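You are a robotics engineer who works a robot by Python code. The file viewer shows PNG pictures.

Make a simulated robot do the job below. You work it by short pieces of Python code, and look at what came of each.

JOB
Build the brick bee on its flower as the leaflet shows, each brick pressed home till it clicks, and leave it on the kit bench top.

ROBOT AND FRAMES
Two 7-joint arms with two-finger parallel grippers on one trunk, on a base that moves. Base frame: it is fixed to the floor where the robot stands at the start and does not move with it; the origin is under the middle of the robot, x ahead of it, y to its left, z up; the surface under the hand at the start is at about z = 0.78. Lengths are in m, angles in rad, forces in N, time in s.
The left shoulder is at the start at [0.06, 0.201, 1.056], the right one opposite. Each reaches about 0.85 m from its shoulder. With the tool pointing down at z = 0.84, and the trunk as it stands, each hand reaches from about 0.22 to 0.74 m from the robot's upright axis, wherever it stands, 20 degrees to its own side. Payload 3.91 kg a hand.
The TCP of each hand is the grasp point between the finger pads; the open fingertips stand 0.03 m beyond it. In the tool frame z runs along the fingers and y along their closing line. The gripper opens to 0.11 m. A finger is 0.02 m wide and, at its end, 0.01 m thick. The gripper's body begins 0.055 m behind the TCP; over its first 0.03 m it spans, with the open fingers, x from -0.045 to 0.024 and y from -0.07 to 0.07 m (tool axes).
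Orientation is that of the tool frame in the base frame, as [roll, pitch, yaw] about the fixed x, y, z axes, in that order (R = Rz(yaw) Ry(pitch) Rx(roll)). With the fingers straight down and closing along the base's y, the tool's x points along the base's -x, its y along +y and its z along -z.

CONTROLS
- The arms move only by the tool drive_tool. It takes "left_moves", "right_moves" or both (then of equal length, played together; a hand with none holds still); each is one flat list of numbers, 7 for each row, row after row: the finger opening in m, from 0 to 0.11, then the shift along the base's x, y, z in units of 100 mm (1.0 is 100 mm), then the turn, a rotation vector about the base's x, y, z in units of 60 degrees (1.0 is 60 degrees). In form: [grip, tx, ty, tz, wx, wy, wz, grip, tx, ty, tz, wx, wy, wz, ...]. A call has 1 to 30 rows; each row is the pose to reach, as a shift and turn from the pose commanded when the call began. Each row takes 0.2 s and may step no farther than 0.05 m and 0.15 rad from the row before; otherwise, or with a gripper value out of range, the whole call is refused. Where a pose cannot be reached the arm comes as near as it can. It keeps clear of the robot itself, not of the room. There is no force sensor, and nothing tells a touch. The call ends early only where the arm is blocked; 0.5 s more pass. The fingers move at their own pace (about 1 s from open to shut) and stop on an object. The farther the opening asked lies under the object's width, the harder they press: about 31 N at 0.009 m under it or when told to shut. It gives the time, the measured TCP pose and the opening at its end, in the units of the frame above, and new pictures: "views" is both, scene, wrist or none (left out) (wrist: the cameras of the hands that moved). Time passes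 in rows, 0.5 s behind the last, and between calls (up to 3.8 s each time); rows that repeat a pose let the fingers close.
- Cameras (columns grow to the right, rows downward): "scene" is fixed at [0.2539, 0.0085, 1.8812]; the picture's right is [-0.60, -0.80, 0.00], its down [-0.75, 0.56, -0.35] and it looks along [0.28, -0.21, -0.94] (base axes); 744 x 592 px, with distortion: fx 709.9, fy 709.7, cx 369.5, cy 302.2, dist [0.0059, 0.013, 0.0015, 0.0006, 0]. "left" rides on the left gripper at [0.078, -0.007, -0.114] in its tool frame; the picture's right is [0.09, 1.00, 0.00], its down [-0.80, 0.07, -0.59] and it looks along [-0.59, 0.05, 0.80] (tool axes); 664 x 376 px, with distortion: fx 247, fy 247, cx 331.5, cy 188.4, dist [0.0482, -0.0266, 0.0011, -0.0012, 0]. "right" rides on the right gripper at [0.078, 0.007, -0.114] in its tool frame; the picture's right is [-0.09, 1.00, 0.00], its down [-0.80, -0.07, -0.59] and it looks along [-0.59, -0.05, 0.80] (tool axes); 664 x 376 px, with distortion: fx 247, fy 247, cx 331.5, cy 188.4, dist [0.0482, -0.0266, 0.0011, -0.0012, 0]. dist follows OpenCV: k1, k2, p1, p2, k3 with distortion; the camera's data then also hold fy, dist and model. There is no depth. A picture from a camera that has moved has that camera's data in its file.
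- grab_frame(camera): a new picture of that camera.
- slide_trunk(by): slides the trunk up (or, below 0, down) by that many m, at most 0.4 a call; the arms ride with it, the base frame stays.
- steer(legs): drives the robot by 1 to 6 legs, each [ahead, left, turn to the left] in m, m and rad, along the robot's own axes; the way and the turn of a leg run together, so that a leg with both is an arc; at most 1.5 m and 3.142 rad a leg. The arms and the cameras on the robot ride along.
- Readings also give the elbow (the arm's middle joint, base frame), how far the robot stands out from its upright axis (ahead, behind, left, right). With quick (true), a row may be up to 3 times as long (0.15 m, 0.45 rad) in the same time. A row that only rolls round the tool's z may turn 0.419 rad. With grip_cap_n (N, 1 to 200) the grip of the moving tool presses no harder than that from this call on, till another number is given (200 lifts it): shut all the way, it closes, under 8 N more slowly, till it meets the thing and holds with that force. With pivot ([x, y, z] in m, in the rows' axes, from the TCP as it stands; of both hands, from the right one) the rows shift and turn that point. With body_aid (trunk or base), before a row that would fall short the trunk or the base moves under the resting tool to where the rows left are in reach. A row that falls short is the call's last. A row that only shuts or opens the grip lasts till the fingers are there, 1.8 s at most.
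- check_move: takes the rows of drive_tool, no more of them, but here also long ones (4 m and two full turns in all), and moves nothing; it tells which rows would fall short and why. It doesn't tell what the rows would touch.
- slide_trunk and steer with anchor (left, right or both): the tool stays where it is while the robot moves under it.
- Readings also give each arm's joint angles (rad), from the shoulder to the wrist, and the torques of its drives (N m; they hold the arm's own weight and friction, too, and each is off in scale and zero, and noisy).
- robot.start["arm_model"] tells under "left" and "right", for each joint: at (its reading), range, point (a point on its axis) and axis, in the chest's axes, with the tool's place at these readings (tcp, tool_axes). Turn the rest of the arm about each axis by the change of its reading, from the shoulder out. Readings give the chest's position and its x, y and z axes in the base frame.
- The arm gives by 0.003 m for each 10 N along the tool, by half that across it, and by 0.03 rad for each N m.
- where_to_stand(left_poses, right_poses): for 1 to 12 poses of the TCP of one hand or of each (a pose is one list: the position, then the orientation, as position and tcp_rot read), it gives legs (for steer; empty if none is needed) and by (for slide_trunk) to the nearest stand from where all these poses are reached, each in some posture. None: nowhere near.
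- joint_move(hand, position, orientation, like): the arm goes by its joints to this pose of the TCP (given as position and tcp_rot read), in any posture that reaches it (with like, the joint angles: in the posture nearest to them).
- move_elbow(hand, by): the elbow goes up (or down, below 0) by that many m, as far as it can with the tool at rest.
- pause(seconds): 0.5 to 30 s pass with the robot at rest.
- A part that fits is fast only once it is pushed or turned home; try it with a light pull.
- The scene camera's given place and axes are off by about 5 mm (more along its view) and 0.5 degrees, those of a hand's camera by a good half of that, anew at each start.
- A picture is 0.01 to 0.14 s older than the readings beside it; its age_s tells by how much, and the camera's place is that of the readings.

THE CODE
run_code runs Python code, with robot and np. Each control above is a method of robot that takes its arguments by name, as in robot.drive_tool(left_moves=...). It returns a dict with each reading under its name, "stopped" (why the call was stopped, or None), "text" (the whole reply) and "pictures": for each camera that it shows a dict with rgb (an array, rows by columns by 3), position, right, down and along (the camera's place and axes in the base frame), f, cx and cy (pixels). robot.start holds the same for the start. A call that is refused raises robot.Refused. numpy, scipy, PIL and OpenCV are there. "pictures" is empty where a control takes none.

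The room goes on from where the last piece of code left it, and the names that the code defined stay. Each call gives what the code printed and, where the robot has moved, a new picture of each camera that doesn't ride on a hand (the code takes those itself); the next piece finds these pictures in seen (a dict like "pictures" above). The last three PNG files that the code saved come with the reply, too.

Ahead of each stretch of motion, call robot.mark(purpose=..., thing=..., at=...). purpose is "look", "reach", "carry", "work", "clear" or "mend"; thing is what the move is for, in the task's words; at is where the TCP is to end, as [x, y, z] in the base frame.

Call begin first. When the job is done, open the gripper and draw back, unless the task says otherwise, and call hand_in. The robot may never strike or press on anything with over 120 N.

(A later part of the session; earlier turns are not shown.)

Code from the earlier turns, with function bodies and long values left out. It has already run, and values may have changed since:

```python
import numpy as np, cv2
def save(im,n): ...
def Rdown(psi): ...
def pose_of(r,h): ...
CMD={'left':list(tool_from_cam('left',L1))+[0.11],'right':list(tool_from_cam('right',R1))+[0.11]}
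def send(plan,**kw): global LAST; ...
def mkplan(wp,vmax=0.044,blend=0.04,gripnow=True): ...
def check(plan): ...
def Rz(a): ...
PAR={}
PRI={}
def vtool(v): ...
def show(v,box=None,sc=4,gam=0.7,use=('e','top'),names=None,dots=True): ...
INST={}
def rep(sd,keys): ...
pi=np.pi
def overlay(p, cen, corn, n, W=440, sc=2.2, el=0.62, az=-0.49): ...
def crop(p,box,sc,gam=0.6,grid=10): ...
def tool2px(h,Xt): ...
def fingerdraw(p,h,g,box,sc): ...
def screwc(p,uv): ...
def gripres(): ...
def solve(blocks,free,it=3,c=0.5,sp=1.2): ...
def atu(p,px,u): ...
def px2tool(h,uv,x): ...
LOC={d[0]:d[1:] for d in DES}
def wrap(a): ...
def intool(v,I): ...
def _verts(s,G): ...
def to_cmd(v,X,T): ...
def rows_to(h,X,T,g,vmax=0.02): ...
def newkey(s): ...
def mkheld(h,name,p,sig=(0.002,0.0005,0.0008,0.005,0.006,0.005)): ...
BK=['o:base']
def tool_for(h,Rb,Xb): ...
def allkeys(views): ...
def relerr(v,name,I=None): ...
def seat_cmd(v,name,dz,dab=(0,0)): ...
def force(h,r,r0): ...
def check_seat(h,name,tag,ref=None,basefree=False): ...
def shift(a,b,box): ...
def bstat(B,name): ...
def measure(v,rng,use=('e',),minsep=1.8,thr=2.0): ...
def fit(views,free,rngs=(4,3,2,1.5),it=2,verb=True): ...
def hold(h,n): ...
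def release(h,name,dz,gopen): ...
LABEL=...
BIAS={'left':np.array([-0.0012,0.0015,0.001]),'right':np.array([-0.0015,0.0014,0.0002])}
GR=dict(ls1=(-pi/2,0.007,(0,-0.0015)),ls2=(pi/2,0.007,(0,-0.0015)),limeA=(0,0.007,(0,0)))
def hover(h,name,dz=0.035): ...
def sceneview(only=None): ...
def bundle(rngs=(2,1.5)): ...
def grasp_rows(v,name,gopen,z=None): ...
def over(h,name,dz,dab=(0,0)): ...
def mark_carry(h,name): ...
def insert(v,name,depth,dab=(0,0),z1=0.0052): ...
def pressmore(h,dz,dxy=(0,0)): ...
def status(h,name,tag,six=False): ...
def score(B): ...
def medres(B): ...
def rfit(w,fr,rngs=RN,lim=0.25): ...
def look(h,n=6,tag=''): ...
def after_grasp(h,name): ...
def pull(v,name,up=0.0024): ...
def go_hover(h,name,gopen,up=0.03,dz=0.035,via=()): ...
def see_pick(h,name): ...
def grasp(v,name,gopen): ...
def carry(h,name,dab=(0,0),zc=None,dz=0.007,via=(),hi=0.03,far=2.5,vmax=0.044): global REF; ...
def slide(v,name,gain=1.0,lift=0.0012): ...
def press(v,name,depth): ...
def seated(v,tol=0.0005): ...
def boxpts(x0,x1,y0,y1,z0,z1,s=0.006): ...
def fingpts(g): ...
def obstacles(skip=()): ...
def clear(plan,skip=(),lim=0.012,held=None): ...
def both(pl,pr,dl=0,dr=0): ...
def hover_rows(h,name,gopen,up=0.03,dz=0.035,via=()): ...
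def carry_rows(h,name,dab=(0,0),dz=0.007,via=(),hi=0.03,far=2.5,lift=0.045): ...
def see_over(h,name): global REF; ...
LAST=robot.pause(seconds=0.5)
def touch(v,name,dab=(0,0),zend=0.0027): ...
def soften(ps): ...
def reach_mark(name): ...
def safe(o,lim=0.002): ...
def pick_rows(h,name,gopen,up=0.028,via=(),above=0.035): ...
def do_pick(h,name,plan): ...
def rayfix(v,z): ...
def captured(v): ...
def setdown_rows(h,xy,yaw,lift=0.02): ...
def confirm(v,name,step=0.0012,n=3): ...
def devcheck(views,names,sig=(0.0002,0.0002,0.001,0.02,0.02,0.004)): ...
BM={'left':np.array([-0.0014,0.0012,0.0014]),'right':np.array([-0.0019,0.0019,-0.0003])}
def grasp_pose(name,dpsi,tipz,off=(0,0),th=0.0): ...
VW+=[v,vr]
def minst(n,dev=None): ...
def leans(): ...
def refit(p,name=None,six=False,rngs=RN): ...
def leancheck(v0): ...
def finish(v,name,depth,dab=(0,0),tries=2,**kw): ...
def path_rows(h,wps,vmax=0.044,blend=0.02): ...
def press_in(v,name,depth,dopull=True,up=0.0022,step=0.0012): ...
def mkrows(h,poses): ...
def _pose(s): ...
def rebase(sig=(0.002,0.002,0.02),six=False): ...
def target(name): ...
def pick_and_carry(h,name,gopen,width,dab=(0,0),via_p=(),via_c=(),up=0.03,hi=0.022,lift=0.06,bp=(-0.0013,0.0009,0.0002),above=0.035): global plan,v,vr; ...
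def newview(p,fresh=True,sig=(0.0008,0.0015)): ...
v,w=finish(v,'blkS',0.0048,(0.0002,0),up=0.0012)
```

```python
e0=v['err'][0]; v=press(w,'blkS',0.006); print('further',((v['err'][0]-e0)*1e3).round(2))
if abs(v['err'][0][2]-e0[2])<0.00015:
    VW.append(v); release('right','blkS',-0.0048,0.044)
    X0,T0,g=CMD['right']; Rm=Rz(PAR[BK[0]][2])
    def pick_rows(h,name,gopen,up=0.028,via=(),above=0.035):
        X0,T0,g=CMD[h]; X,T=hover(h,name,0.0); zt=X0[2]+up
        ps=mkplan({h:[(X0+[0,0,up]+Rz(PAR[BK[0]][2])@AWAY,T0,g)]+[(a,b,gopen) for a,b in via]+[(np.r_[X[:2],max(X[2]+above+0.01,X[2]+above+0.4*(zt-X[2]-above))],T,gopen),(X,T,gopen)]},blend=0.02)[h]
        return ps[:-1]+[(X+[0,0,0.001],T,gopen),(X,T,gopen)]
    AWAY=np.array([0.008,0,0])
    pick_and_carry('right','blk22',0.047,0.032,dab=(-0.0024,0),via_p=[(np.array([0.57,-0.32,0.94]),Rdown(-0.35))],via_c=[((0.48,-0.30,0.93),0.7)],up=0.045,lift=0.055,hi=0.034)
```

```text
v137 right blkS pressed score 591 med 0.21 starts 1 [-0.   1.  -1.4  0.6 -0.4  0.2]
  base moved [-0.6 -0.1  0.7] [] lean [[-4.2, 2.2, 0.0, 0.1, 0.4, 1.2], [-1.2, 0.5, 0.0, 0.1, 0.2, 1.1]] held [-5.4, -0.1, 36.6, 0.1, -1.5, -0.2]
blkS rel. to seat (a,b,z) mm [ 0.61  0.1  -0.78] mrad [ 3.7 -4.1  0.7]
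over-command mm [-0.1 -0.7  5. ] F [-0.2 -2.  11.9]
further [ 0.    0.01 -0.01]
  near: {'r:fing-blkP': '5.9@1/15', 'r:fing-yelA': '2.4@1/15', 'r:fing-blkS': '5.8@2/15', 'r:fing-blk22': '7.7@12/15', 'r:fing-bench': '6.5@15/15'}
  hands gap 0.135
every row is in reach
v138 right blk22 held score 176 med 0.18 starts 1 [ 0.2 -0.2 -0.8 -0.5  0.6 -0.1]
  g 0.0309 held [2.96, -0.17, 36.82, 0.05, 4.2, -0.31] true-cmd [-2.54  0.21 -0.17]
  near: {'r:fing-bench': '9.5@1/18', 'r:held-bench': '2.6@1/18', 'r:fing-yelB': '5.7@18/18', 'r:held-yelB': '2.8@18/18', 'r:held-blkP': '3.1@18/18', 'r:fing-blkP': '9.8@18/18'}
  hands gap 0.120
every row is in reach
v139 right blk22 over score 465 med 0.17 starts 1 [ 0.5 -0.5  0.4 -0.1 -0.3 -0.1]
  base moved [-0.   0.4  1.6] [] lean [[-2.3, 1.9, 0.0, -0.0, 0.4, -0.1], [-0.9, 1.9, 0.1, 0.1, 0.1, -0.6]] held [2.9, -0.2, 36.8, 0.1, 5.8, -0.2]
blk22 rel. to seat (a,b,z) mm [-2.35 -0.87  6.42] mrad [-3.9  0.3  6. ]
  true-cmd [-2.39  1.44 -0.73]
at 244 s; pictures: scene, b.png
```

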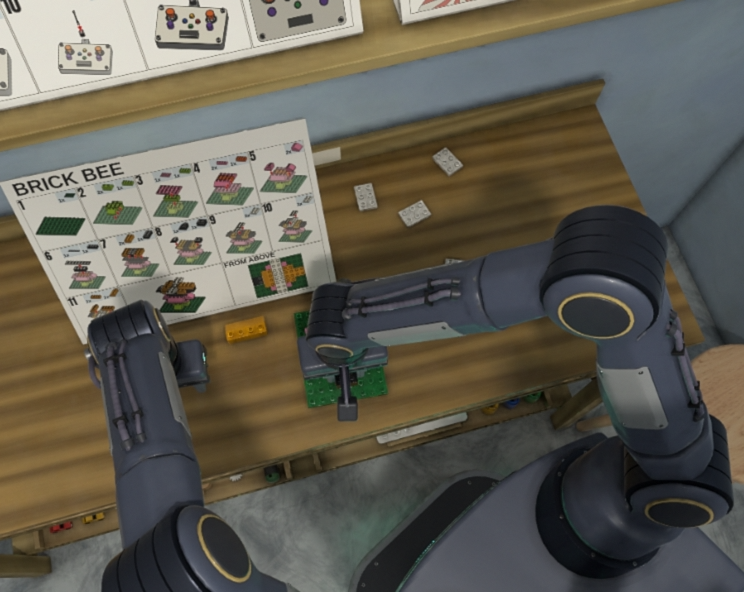

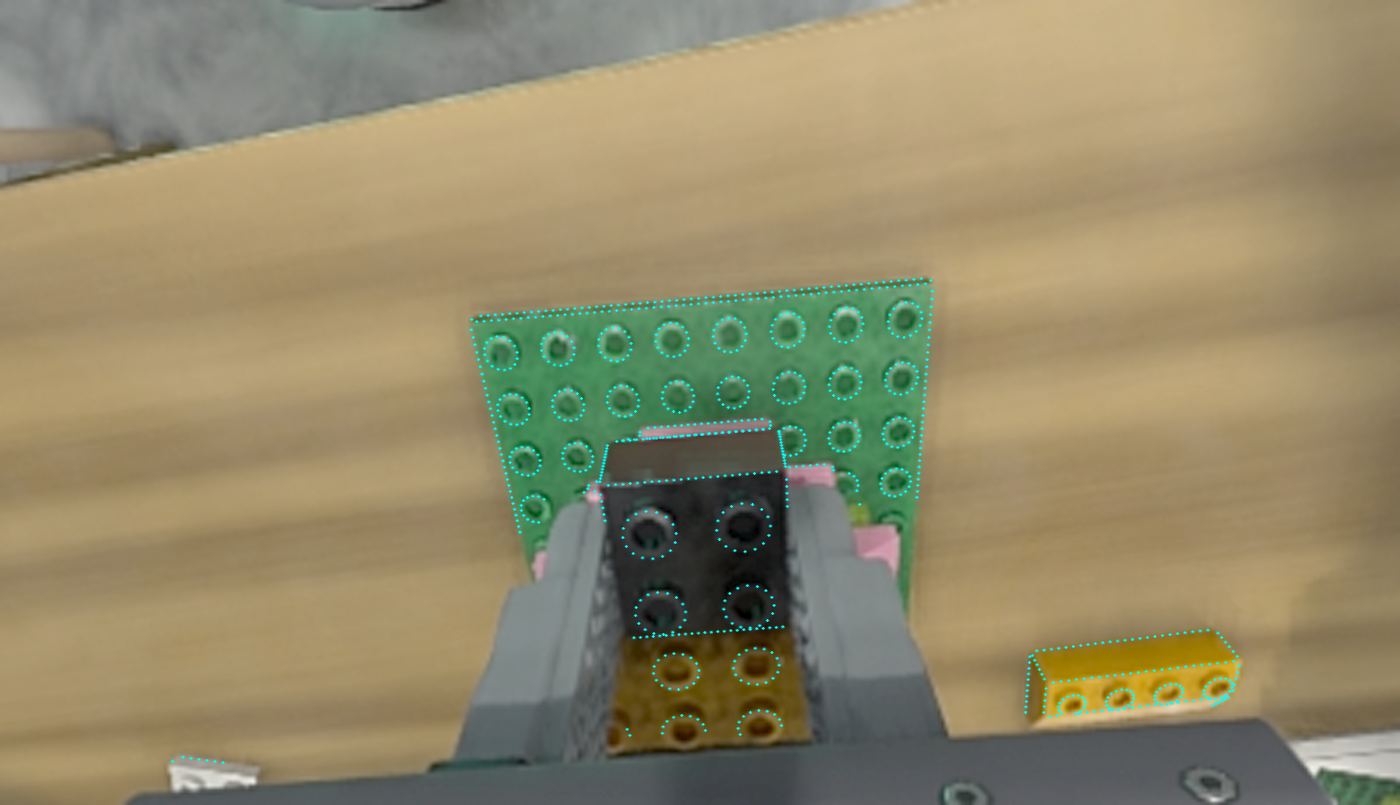

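```python
def finish(v,name,depth,dab=(0,0),tries=2,zend=0.0027,**kw):
    v=touch(v,name,dab,zend); ok=captured(v)
    for i in range(tries):
        if ok or np.hypot(*v['err'][0][:2])>0.002: break
        e0=v['err'][0].copy(); v['err']=(e0-np.r_[kw.get('aim',(0,0)),0],v['err'][1]); v=slide(v,name); e=v['err'][0]
        ok=captured(v) or (np.hypot(*(e-e0)[:2])<0.00015 and np.hypot(*e[:2])<0.0008)
    if not ok: print('NOT CAPTURED'); return v,None
    kw.pop('aim',None); return press_in(v,name,depth,**kw)
VW.append(v); v,w=finish(v,'blk22',0.0056,(0.0006,0.0001),zend=0.0021,aim=(0.0006,0.0001),up=0.0008)
```

```text
v140 right blk22 touch score 454 med 0.17 starts 1 [ 0.2  0.2  1.3  0.2 -0.2  0. ]
  base moved [ 0.7 -0.2 -0.8] [] lean [[-1.9, 1.2, 0.0, -0.0, 0.3, 0.1], [-0.9, 1.0, 0.0, 0.1, 0.1, -0.5]] held [2.9, -0.2, 36.8, 0.1, 5.9, -0.5]
blk22 rel. to seat (a,b,z) mm [0.6  0.35 2.58] mrad [ 3.5 -0.9 -2.4]
over-command mm [-0.  -0.4 -0.2] F [-1.1 -0.1  2.3]
  lateral if captured [-0.03  0.4 ]
v141 right blk22 slide score 457 med 0.17 starts 1 [ 0.2  0.2  1.3  0.1 -0.1  0.1]
  base moved [-0.1 -0.1  0.8] [] lean [[-2.0, 1.1, 0.0, -0.0, 0.3, 0.2], [-1.0, 0.9, 0.0, 0.1, 0.1, -0.5]] held [2.9, -0.2, 36.8, 0.2, 5.8, -0.4]
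blk22 rel. to seat (a,b,z) mm [0.58 0.35 2.44] mrad [ 3.8 -1.7 -3.3]
over-command mm [-0.2 -0.3 -0.4] F [-0.4 -0.   1.9]
  lateral if captured [-0.13  0.41]
v142 right blk22 pressed score 468 med 0.16 starts 1 [-0.5  0.  -0.7  0.2  0.1  0. ]
  base moved [ 0.2 -0.4  2.5] [] lean [[-2.7, 0.4, 0.0, -0.1, 0.4, -0.6], [-1.2, 1.4, 0.0, 0.1, 0.1, -0.8]] held [2.9, -0.2, 36.8, 0.1, 5.9, -0.4]
blk22 rel. to seat (a,b,z) mm [ 0.51  0.29 -0.79] mrad [ 2.4 -0.3 -2.1]
over-command mm [-0.  -0.6  4.1] F [-2.8 -1.2 12.5]
  travel 3.23
v143 right blk22 confirm score 461 med 0.16 starts 1 [-0.4  0.  -0.7  0.2  0.1  0.1]
  base moved [0.  0.  0.1] [] lean [[-3.2, -0.1, -0.0, -0.1, 0.4, -0.6], [-1.4, 1.3, 0.0, 0.1, 0.1, -0.9]] held [2.9, -0.2, 36.7, 0.1, 5.9, -0.4]
blk22 rel. to seat (a,b,z) mm [ 0.5   0.23 -0.81] mrad [ 0.9  0.4 -2.2]
over-command mm [-0.  -0.5  5.2] F [-3.5 -1.8 15.6]
  travel 3.25 True
  lateral if seated [0.04 0.28]
v144 right blk22 pull score 463 med 0.17 starts 1 [ 0.5  0.5 -0.3  0.1 -0.1  0.1]
  base moved [-1.3 -0.  -1.4] [ 1.6  4.6 12.9] lean [[-1.2, 1.1, 0.0, -0.0, 0.3, 0.1], [-0.6, 0.9, 0.0, 0.1, 0.0, -0.4]] held [2.9, -0.2, 36.7, 0.3, 5.8, -0.5]
blk22 rel. to seat (a,b,z) mm [ 0.25  0.2  -0.48] mrad [ 1.3  0.7 -2.6]
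  tool rose mm 2.87
at 249 s; pictures: scene
```

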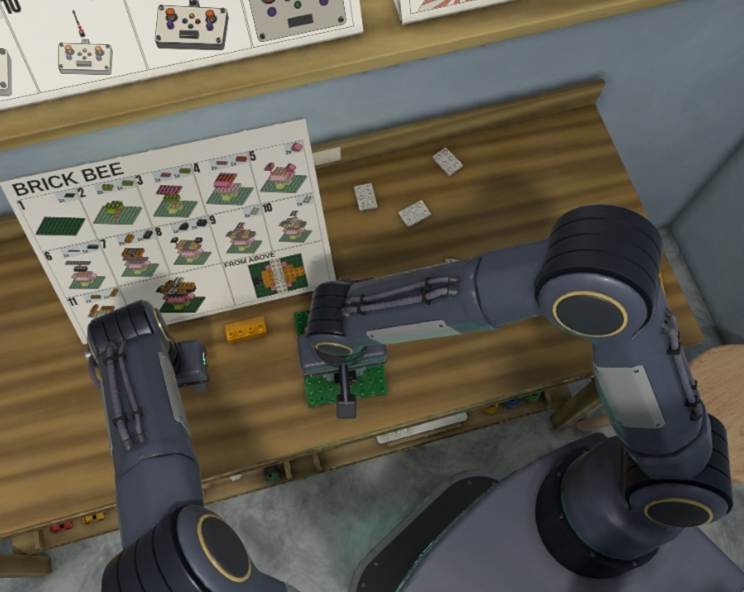

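```python
VW.append(v); e0=v['err'][0]; v=press(w,'blk22',0.005); print('further',((v['err'][0]-e0)*1e3).round(2))
release('right','blk22',-0.0035,0.044)
LOC.update(w4=(0,1.5,5,2,pi/2),w3=(0,-1.5,5,2,-pi/2),w2=(0,2.5,5,3,pi/2),w1=(0,-2.5,5,3,pi/2))
GR.update(w4=(0,0.0074,(-0.008,0)),w3=(pi,0.0074,(-0.008,0)),w2=(0,0.0008,(-0.009,0)),w1=(0,0.0008,(0.009,0)))
LABEL.update(w4='the first white wing plate (step 9)',w3='the second white wing plate (step 9)',w2='the third white wing plate (step 10)',w1='the fourth white wing plate (step 10)')
def hover_rows(h,name,gopen,up=0.03,dz=0.035,via=(),away=(0,0,0)):
    X0,T0,g=CMD[h]; X,T=hover(h,name,dz); zt=max(X0[2]+up,X[2]+0.004)
    return mkplan({h:[(X0+[0,0,up]+Rz(PAR[BK[0]][2])@np.array(away,float),T0,g)]+[(a,b,gopen) for a,b in via]+[(np.r_[X[:2],max(X[2]+0.4*(zt-X[2]),X[2]+0.008)],T,gopen),(X,T,gopen)]},blend=0.02)[h]
BIAS['right']=np.array([-0.0015,0.001,0.0])
plan={'right':soften(hover_rows('right','w4',0.0288,up=0.045,dz=0.012,via=[(np.array([0.50,-0.28,0.935]),Rdown(-0.6))],away=(-0.008,0,0)))}; o=clear(plan); c=check(plan)
if safe(o) and 'every row' in c['text']:
    reach_mark('w4'); send(plan); vr=see_pick('right','w4'); save(show(vr,(200,40,470,230),5),'a.png')
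```

```text
v145 right blk22 pressed score 454 med 0.17 starts 1 [-0.5 -1.3  0.9 -0.   0.1 -0.2]
  base moved [ 0.9  0.4 -1.4] [] lean [[-2.7, 0.1, -0.0, -0.1, 0.4, -0.6], [-1.1, 1.0, 0.0, 0.1, 0.1, -0.9]] held [2.9, -0.2, 36.7, 0.1, 5.9, -0.3]
blk22 rel. to seat (a,b,z) mm [ 0.59  0.32 -0.87] mrad [ 3.4 -1.1 -1.9]
over-command mm [-0.3 -0.1  3.3] F [-2.1 -1.3  9.6]
further [ 0.09  0.08 -0.06]
  near: {'r:fing-blkP': '6.1@1/15', 'r:fing-yelB': '2.5@1/15', 'r:fing-blk22': '5.7@2/15', 'r:fing-w4': '9.2@15/15'}
  hands gap 0.121
every row is in reach
v146 right w4 hover score 188 med 0.16 starts 1 [ 0.5 -0.7 -0.3  0.  -0.  -0.1]
   w4 moved [-0.1  0.2  2.5] to go [  0.2  -0.2 -12.1] [ 2.1 -0.9 -0.2]
at 254 s; pictures: scene, a.png
```

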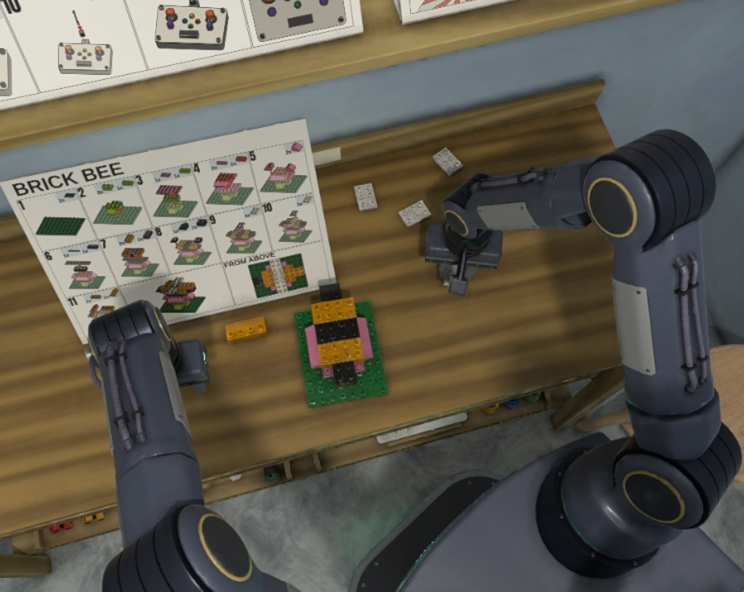

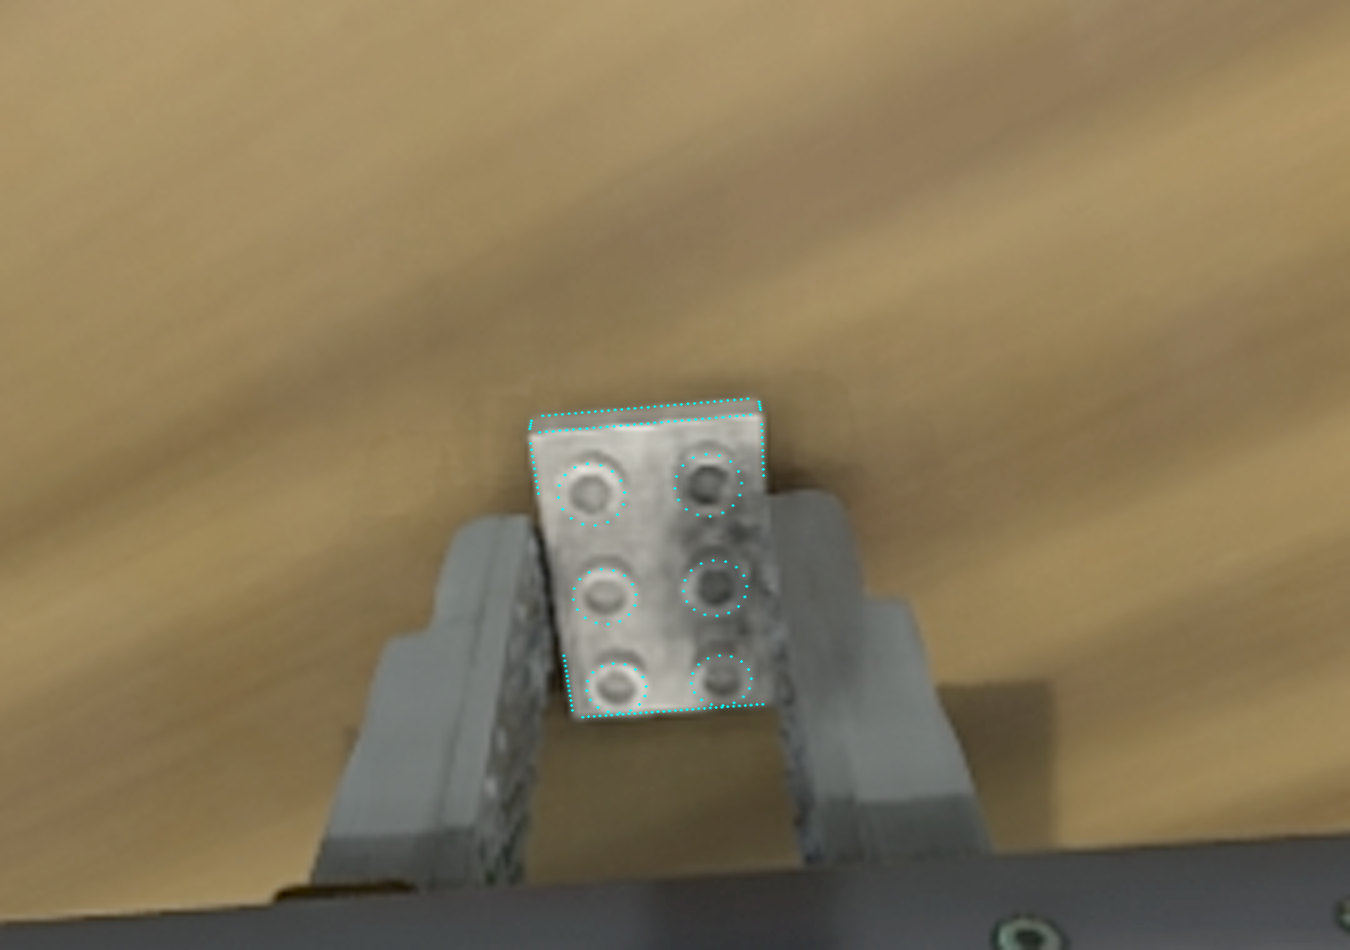

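```python
p=robot.grab_frame(camera='right')['pictures']['right']
save(crop(p,(180,60,480,330),4),'a.png')
s=robot.grab_frame(camera='scene')['pictures']['scene']
save(crop(s,(0,0,744,592),2),'b.png')
```

```text
at 254 s; pictures: a.png, b.png
```

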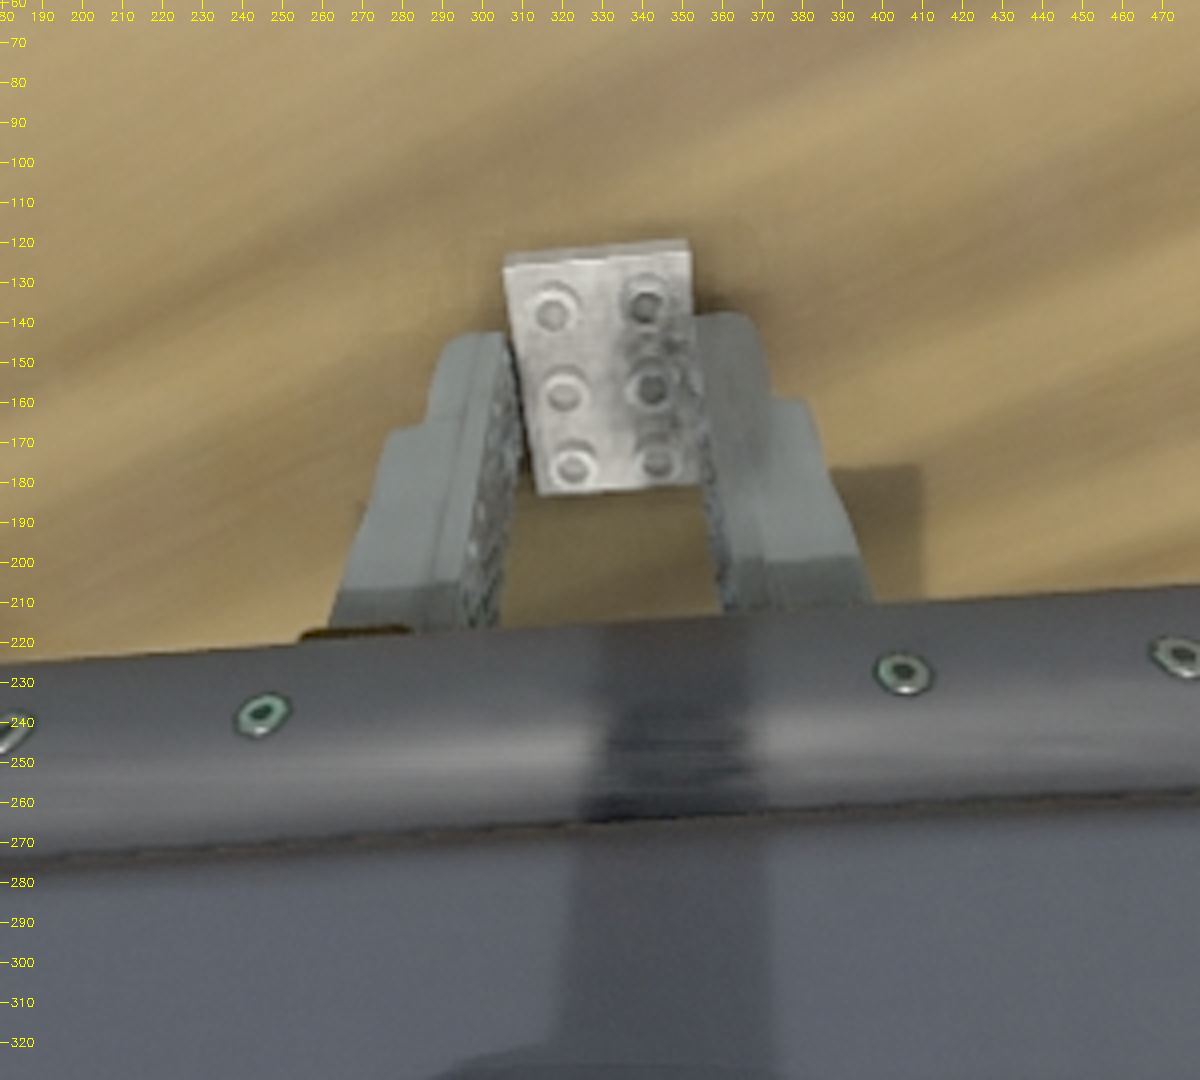

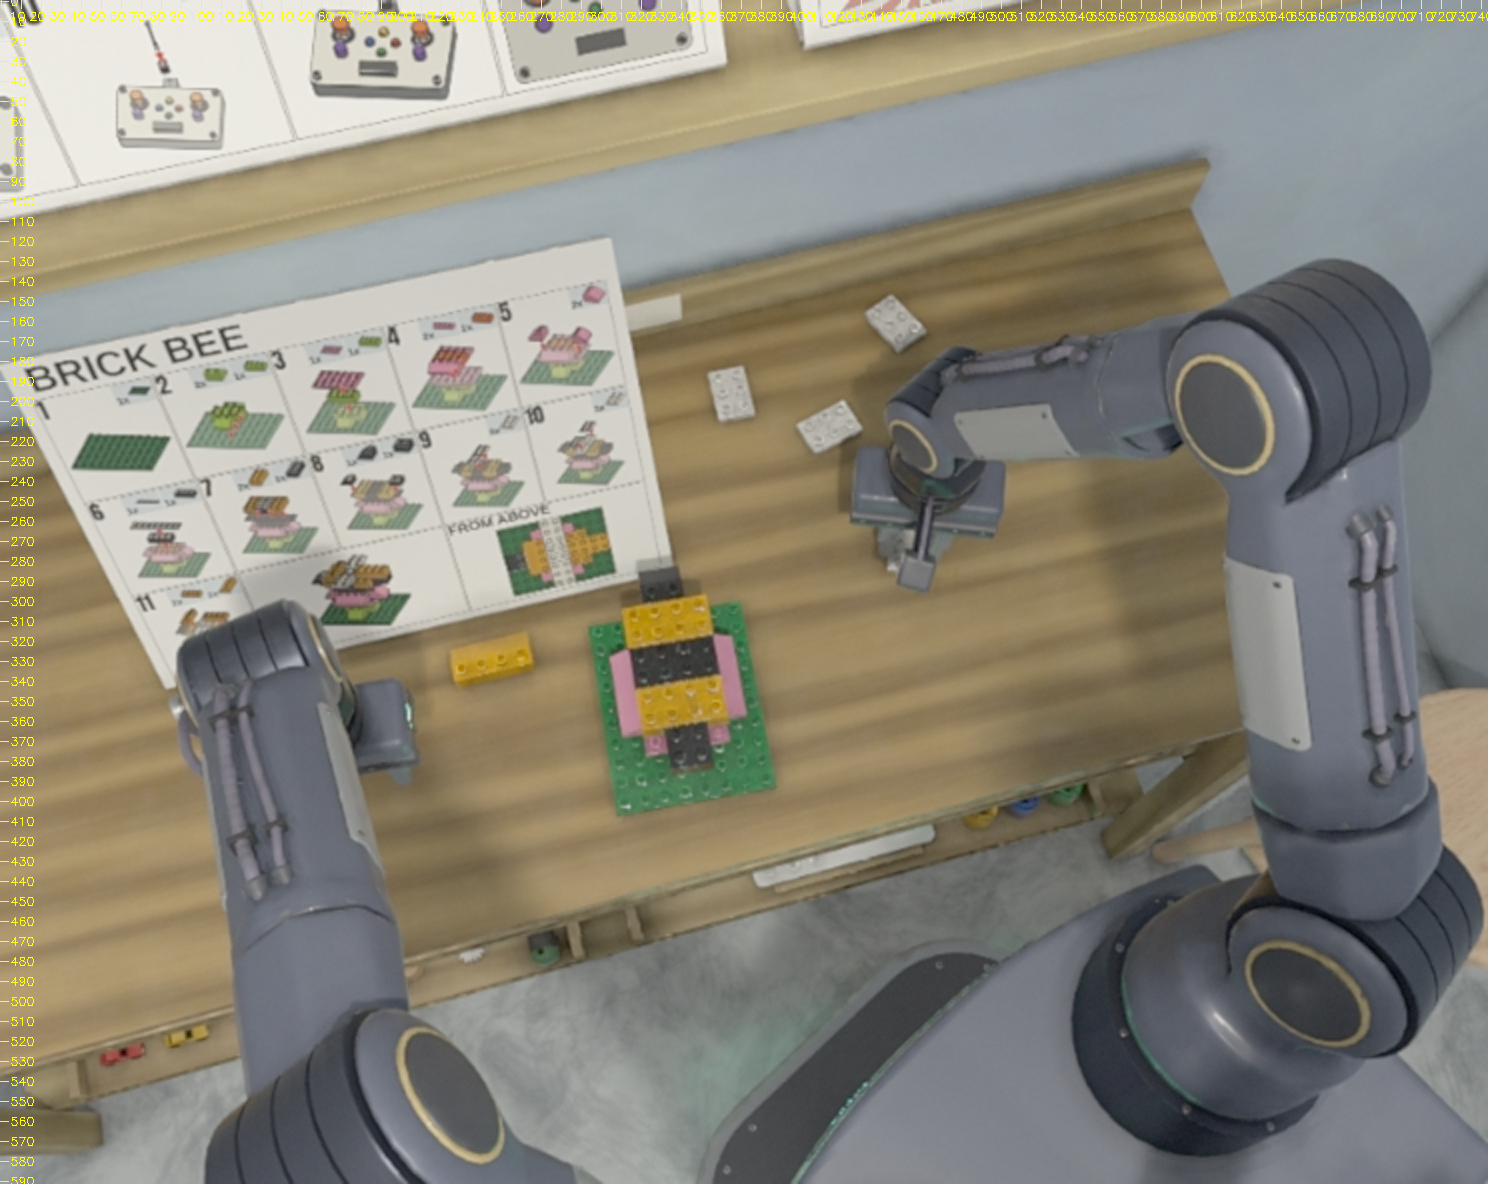

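```python
rows=grasp_rows(vr,'w4',0.0288)[:-1]
print([ (r[0]*1e3).round(1).tolist() for r in rows])
REF=LAST
send({'right':rows})
p=look('right',tag='w4 down'); w=newview(p,sig=(0.001,0.0012)); k=INST['w4'].key
old=PAR[k].copy(); PRI[k]=(old.copy(),np.array([0.0004,0.0004,0.01])); rfit(w,[w['key'],k])
R,X=INST['w4'].pose(); Xt,Tt=vtool(w); print('plate in tool',(Tt.T@(X-Xt)*1e3).round(2),'moved',((PAR[k]-old)*1e3).round(2),'g',p['g'],'read-cmd',((pose_of(LAST,'right')[0]-CMD['right'][0])*1e3).round(2),'F',force('right',LAST,REF)[0])
save(show(w,(260,100,400,220),8,dots=False),'a.png')
```

```text
[[540.1, -388.5, 825.2], [540.1, -388.5, 820.8], [540.1, -388.5, 817.3], [540.1, -388.5, 815.7]]
v147 right w4 down score 186 med 0.18 starts 1 [-1.5  0.6  0.3 -0.   0.3  0.4]
plate in tool [-7.58  0.8  37.96] moved [-0.2   0.19 -1.04] g 0.0287 read-cmd [-2.05  0.12  0.99] F [-0.7 -0.3  2.4]
at 255 s; pictures: scene, a.png
```

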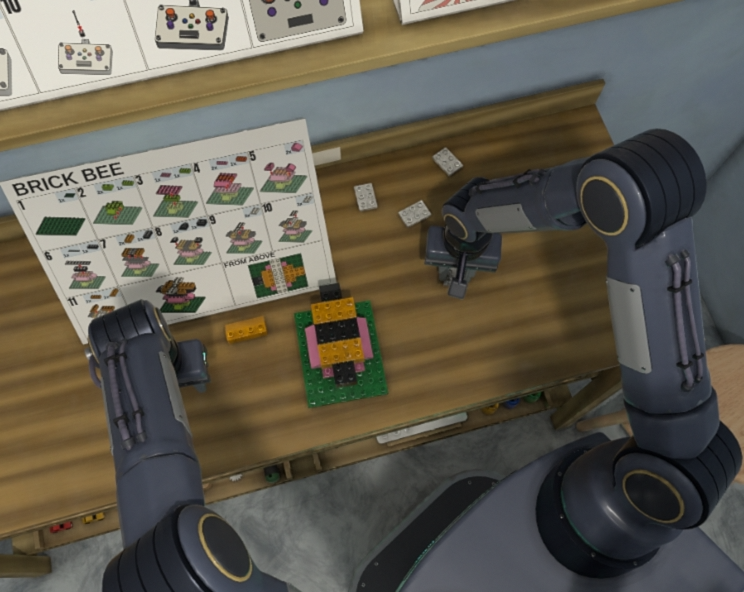

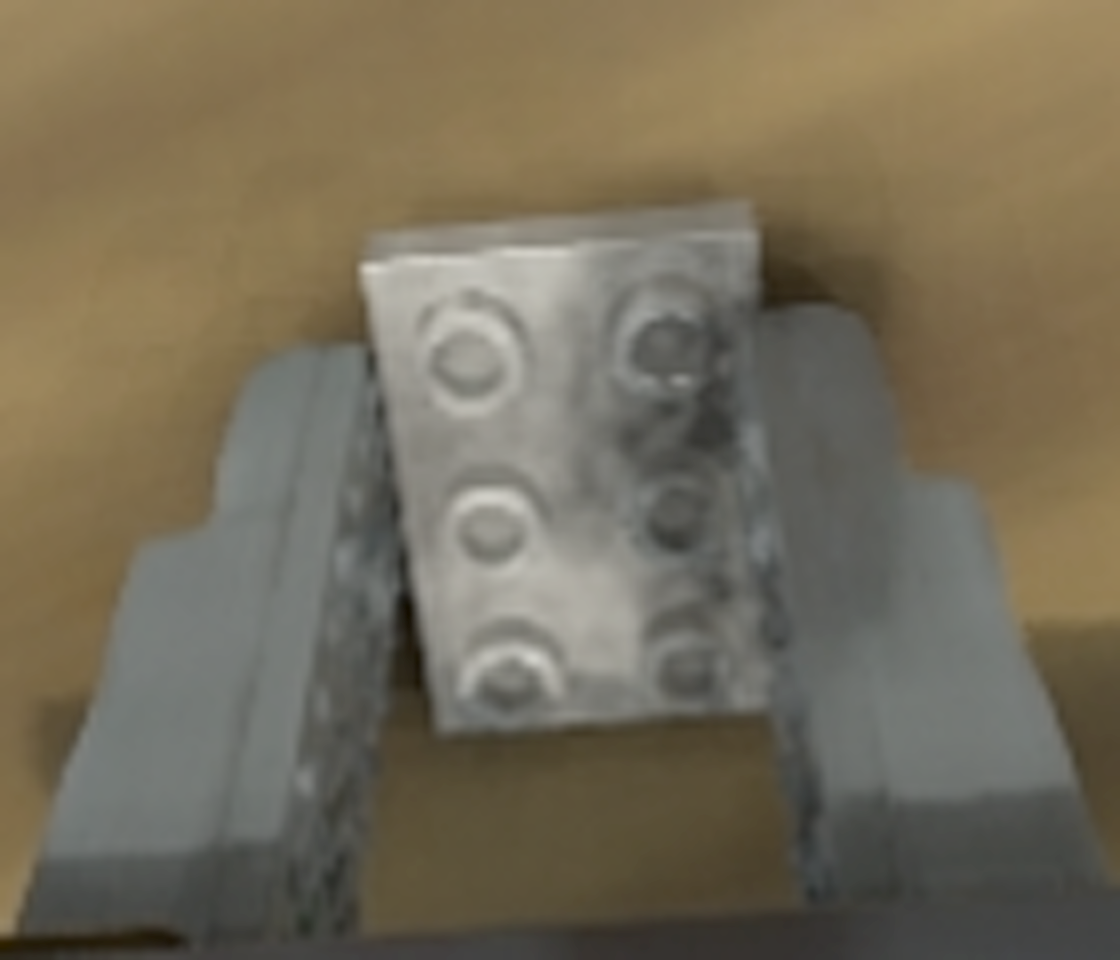

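```python
X,T,g=CMD['right']; send({'right':[(X,T,0.0)]})
vr=after_grasp('right','w4'); print('F',force('right',LAST,REF)[0])
save(show(vr,(260,100,400,220),8,dots=False),'a.png')
```

```text
v148 right w4 held score 58 med 0.16 starts 1 [-0.8  0.2 -0.2  0.1  0.4 -0.2]
  g 0.0246 held [-7.69, -0.21, 38.22, -0.38, -0.45, -0.11] true-cmd [-1.71  1.07  0.93]
F [-0.4  0.4  2.5]
at 256 s; pictures: scene, a.png
```

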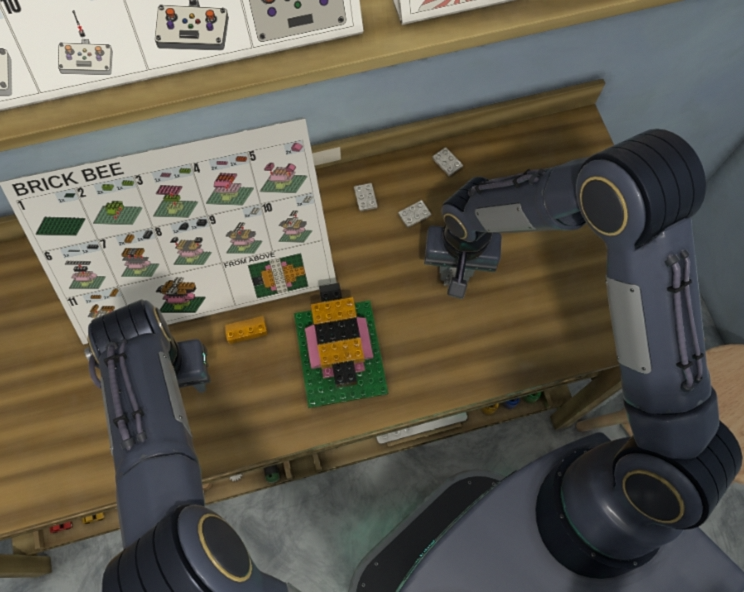

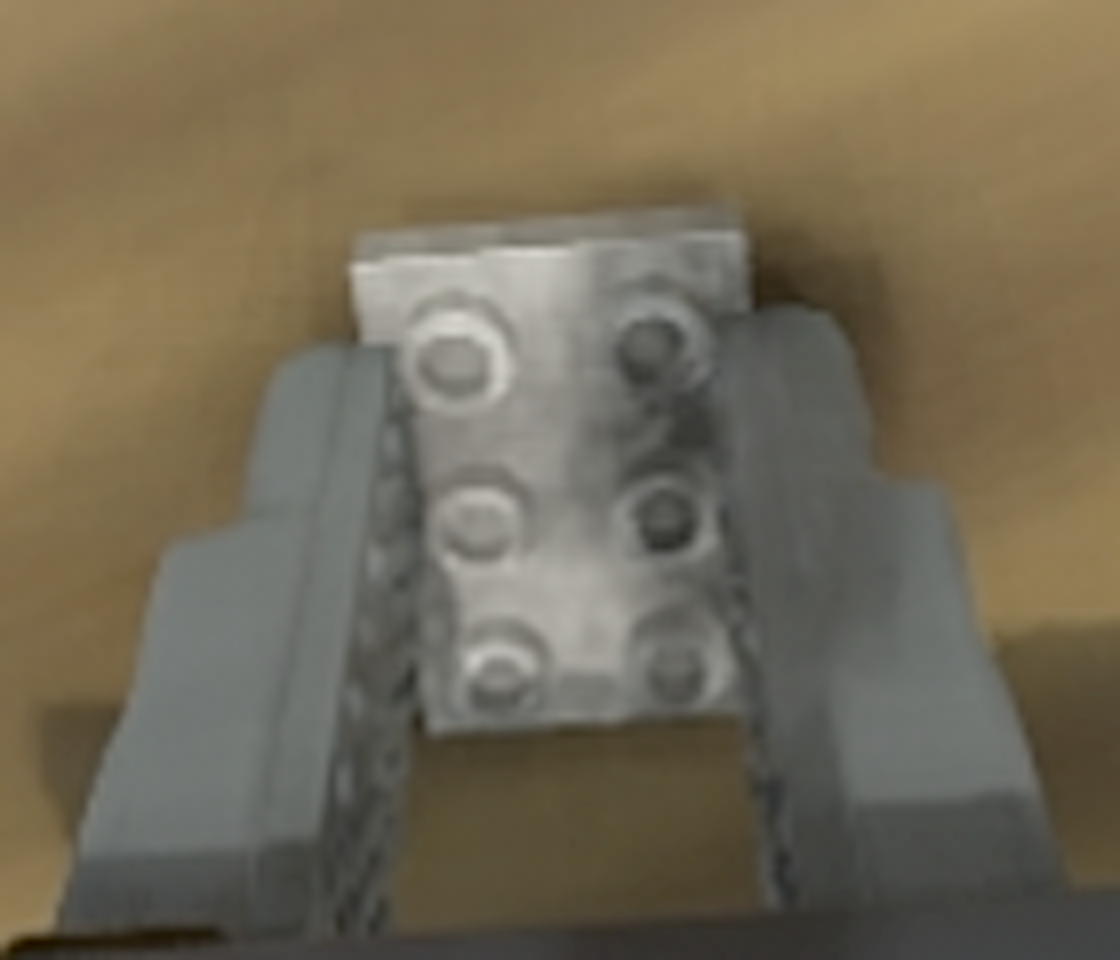

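```python
h='right'; BIAS[h]=BM[h].copy()
print(target('w4'), tool_for(h,*target('w4'))[0])
plan={h:soften(carry_rows(h,'w4',(0,0),hi=0.022,lift=0.06,via=[((0.535,-0.29),0.5)]))}
o=clear(plan); c=check(plan); print(safe(o)); print(np.array([r[0] for r in plan[h]]).round(3))
```

```text
(array([[ 0.43526899, -0.90030046,  0.        ],
       [ 0.90030046,  0.43526899,  0.        ],
       [ 0.        ,  0.        ,  1.        ]]), array([ 0.55317468, -0.13413043,  0.89357025])) [ 0.54963218 -0.14093831  0.93179023]
  near: {'r:fing-bench': '10.7@1/22', 'r:held-bench': '2.5@1/22', 'r:held-blkB': '3.0@22/22', 'r:held-yelA': '3.1@22/22', 'r:held-yelB': '3.0@22/22', 'r:fing-blkB': '11.3@22/22', 'r:fing-yelB': '11.3@22/22', 'r:fing-yelA': '11.3@22/22'}
  hands gap 0.112
every row is in reach
True
[[ 0.54  -0.389  0.827]
 [ 0.54  -0.389  0.854]
 [ 0.54  -0.382  0.881]
 [ 0.539 -0.368  0.892]
 [ 0.538 -0.354  0.903]
 [ 0.538 -0.34   0.914]
 [ 0.537 -0.326  0.925]
 [ 0.536 -0.312  0.936]
 [ 0.535 -0.298  0.947]
 [ 0.536 -0.282  0.954]
 [ 0.538 -0.261  0.954]
 [ 0.541 -0.24   0.954]
 [ 0.543 -0.219  0.954]
 [ 0.545 -0.199  0.954]
 [ 0.548 -0.178  0.954]
 [ 0.55  -0.159  0.954]
 [ 0.551 -0.146  0.954]
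 [ 0.551 -0.143  0.945]
 [ 0.551 -0.143  0.941]
 [ 0.551 -0.143  0.94 ]
 [ 0.551 -0.143  0.939]
 [ 0.551 -0.143  0.939]]
at 256 s; pictures: scene
```

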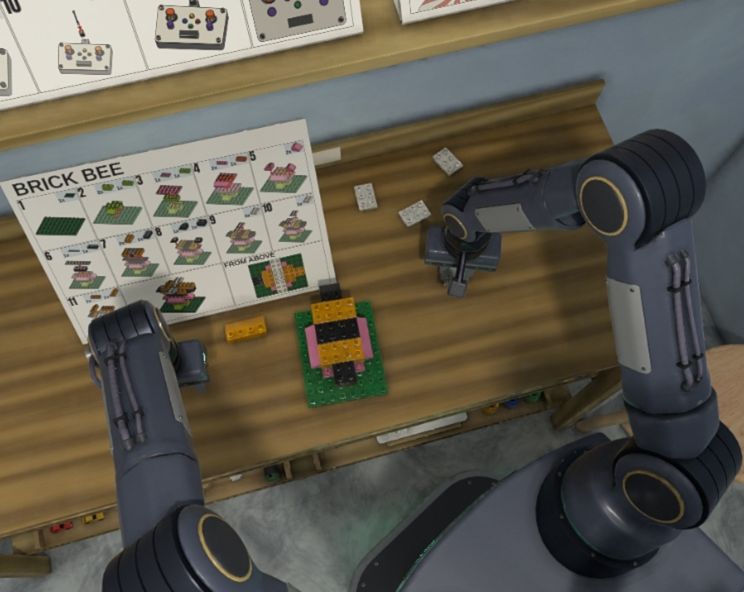

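```python
mark_carry(h,'w4'); send(plan); print(LAST['right_gripper_width']); v=see_over(h,'w4'); save(show(v,(200,40,460,230),5,gam=0.7),'a.png'); save(show(v,(200,40,460,230),5,gam=0.7,dots=False),'b.png')
```

```text
0.0246
v149 right w4 over score 828 med 0.22 starts 1 [-1.3  0.2 -0.4  0.5  0.6 -0.4]
  base moved [ 0.2 -0.6 -0.8] [] lean [[-3.4, -1.4, -0.0, 0.1, 0.3, 0.1], [-1.6, -1.7, -0.1, 0.0, 0.2, -0.2]] held [-7.6, -0.1, 38.2, 0.1, -1.1, 0.1]
w4 rel. to seat (a,b,z) mm [-0.35 -1.2   7.53] mrad [0.1 2.  1.1]
  true-cmd [-2.22  0.43  0.13]
at 260 s; pictures: scene, a.png, b.png
```

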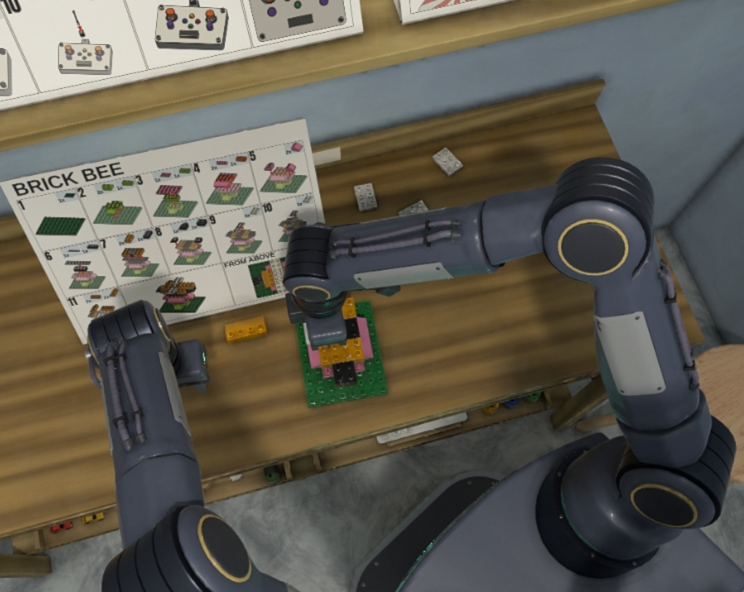

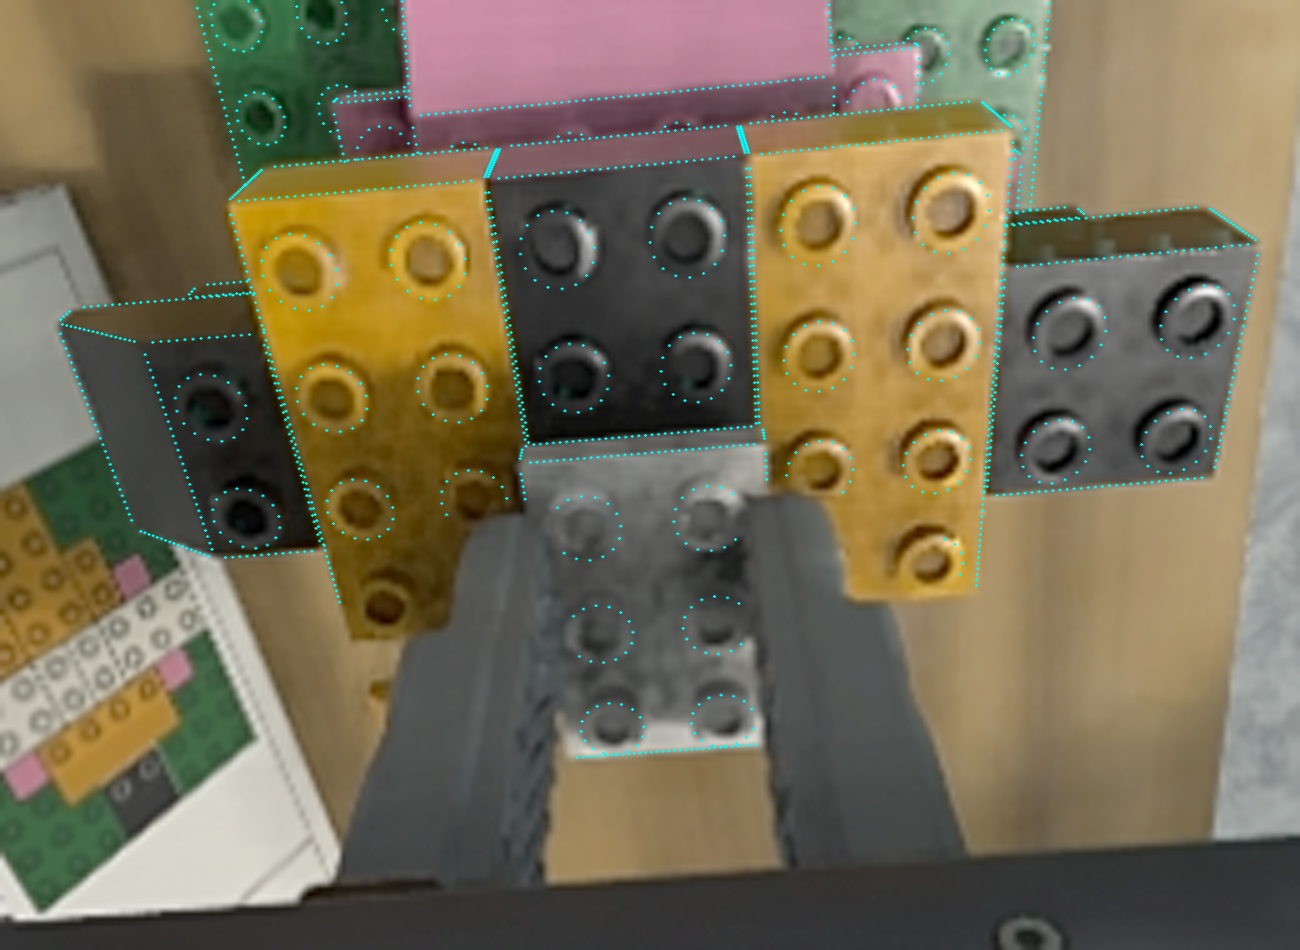

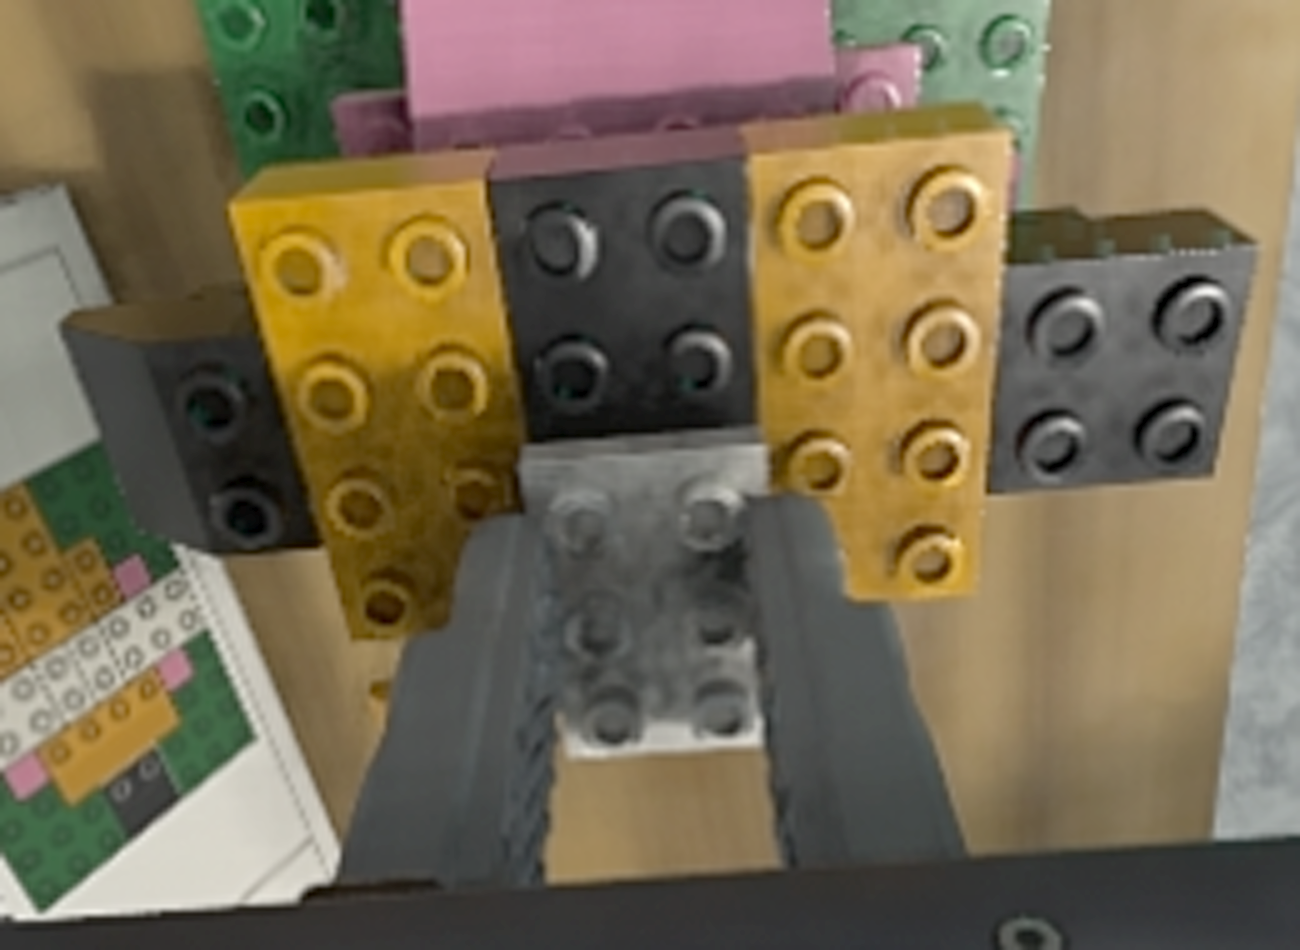

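```python
v=touch(v,'w4',(0,0),0.0027); print(captured(v)); save(show(v,(240,90,420,220),7,gam=0.6),'a.png')
```

```text
v150 right w4 touch score 830 med 0.22 starts 1 [-0.7  0.9 -0.6  0.7  0.4  0. ]
  base moved [0.1 0.1 1.4] [] lean [[-3.9, -1.1, -0.0, 0.1, 0.3, 0.2], [-1.8, -1.6, -0.0, 0.0, 0.3, 0.1]] held [-7.6, -0.1, 38.1, 0.0, -0.8, -0.1]
w4 rel. to seat (a,b,z) mm [-0.03 -0.07  3.47] mrad [-0.8  1.4 -1. ]
over-command mm [-0.3 -1.2  1.1] F [1.3 0.5 1.2]
  lateral if captured [-0.04 -0.18]
True
at 262 s; pictures: scene, a.png
```

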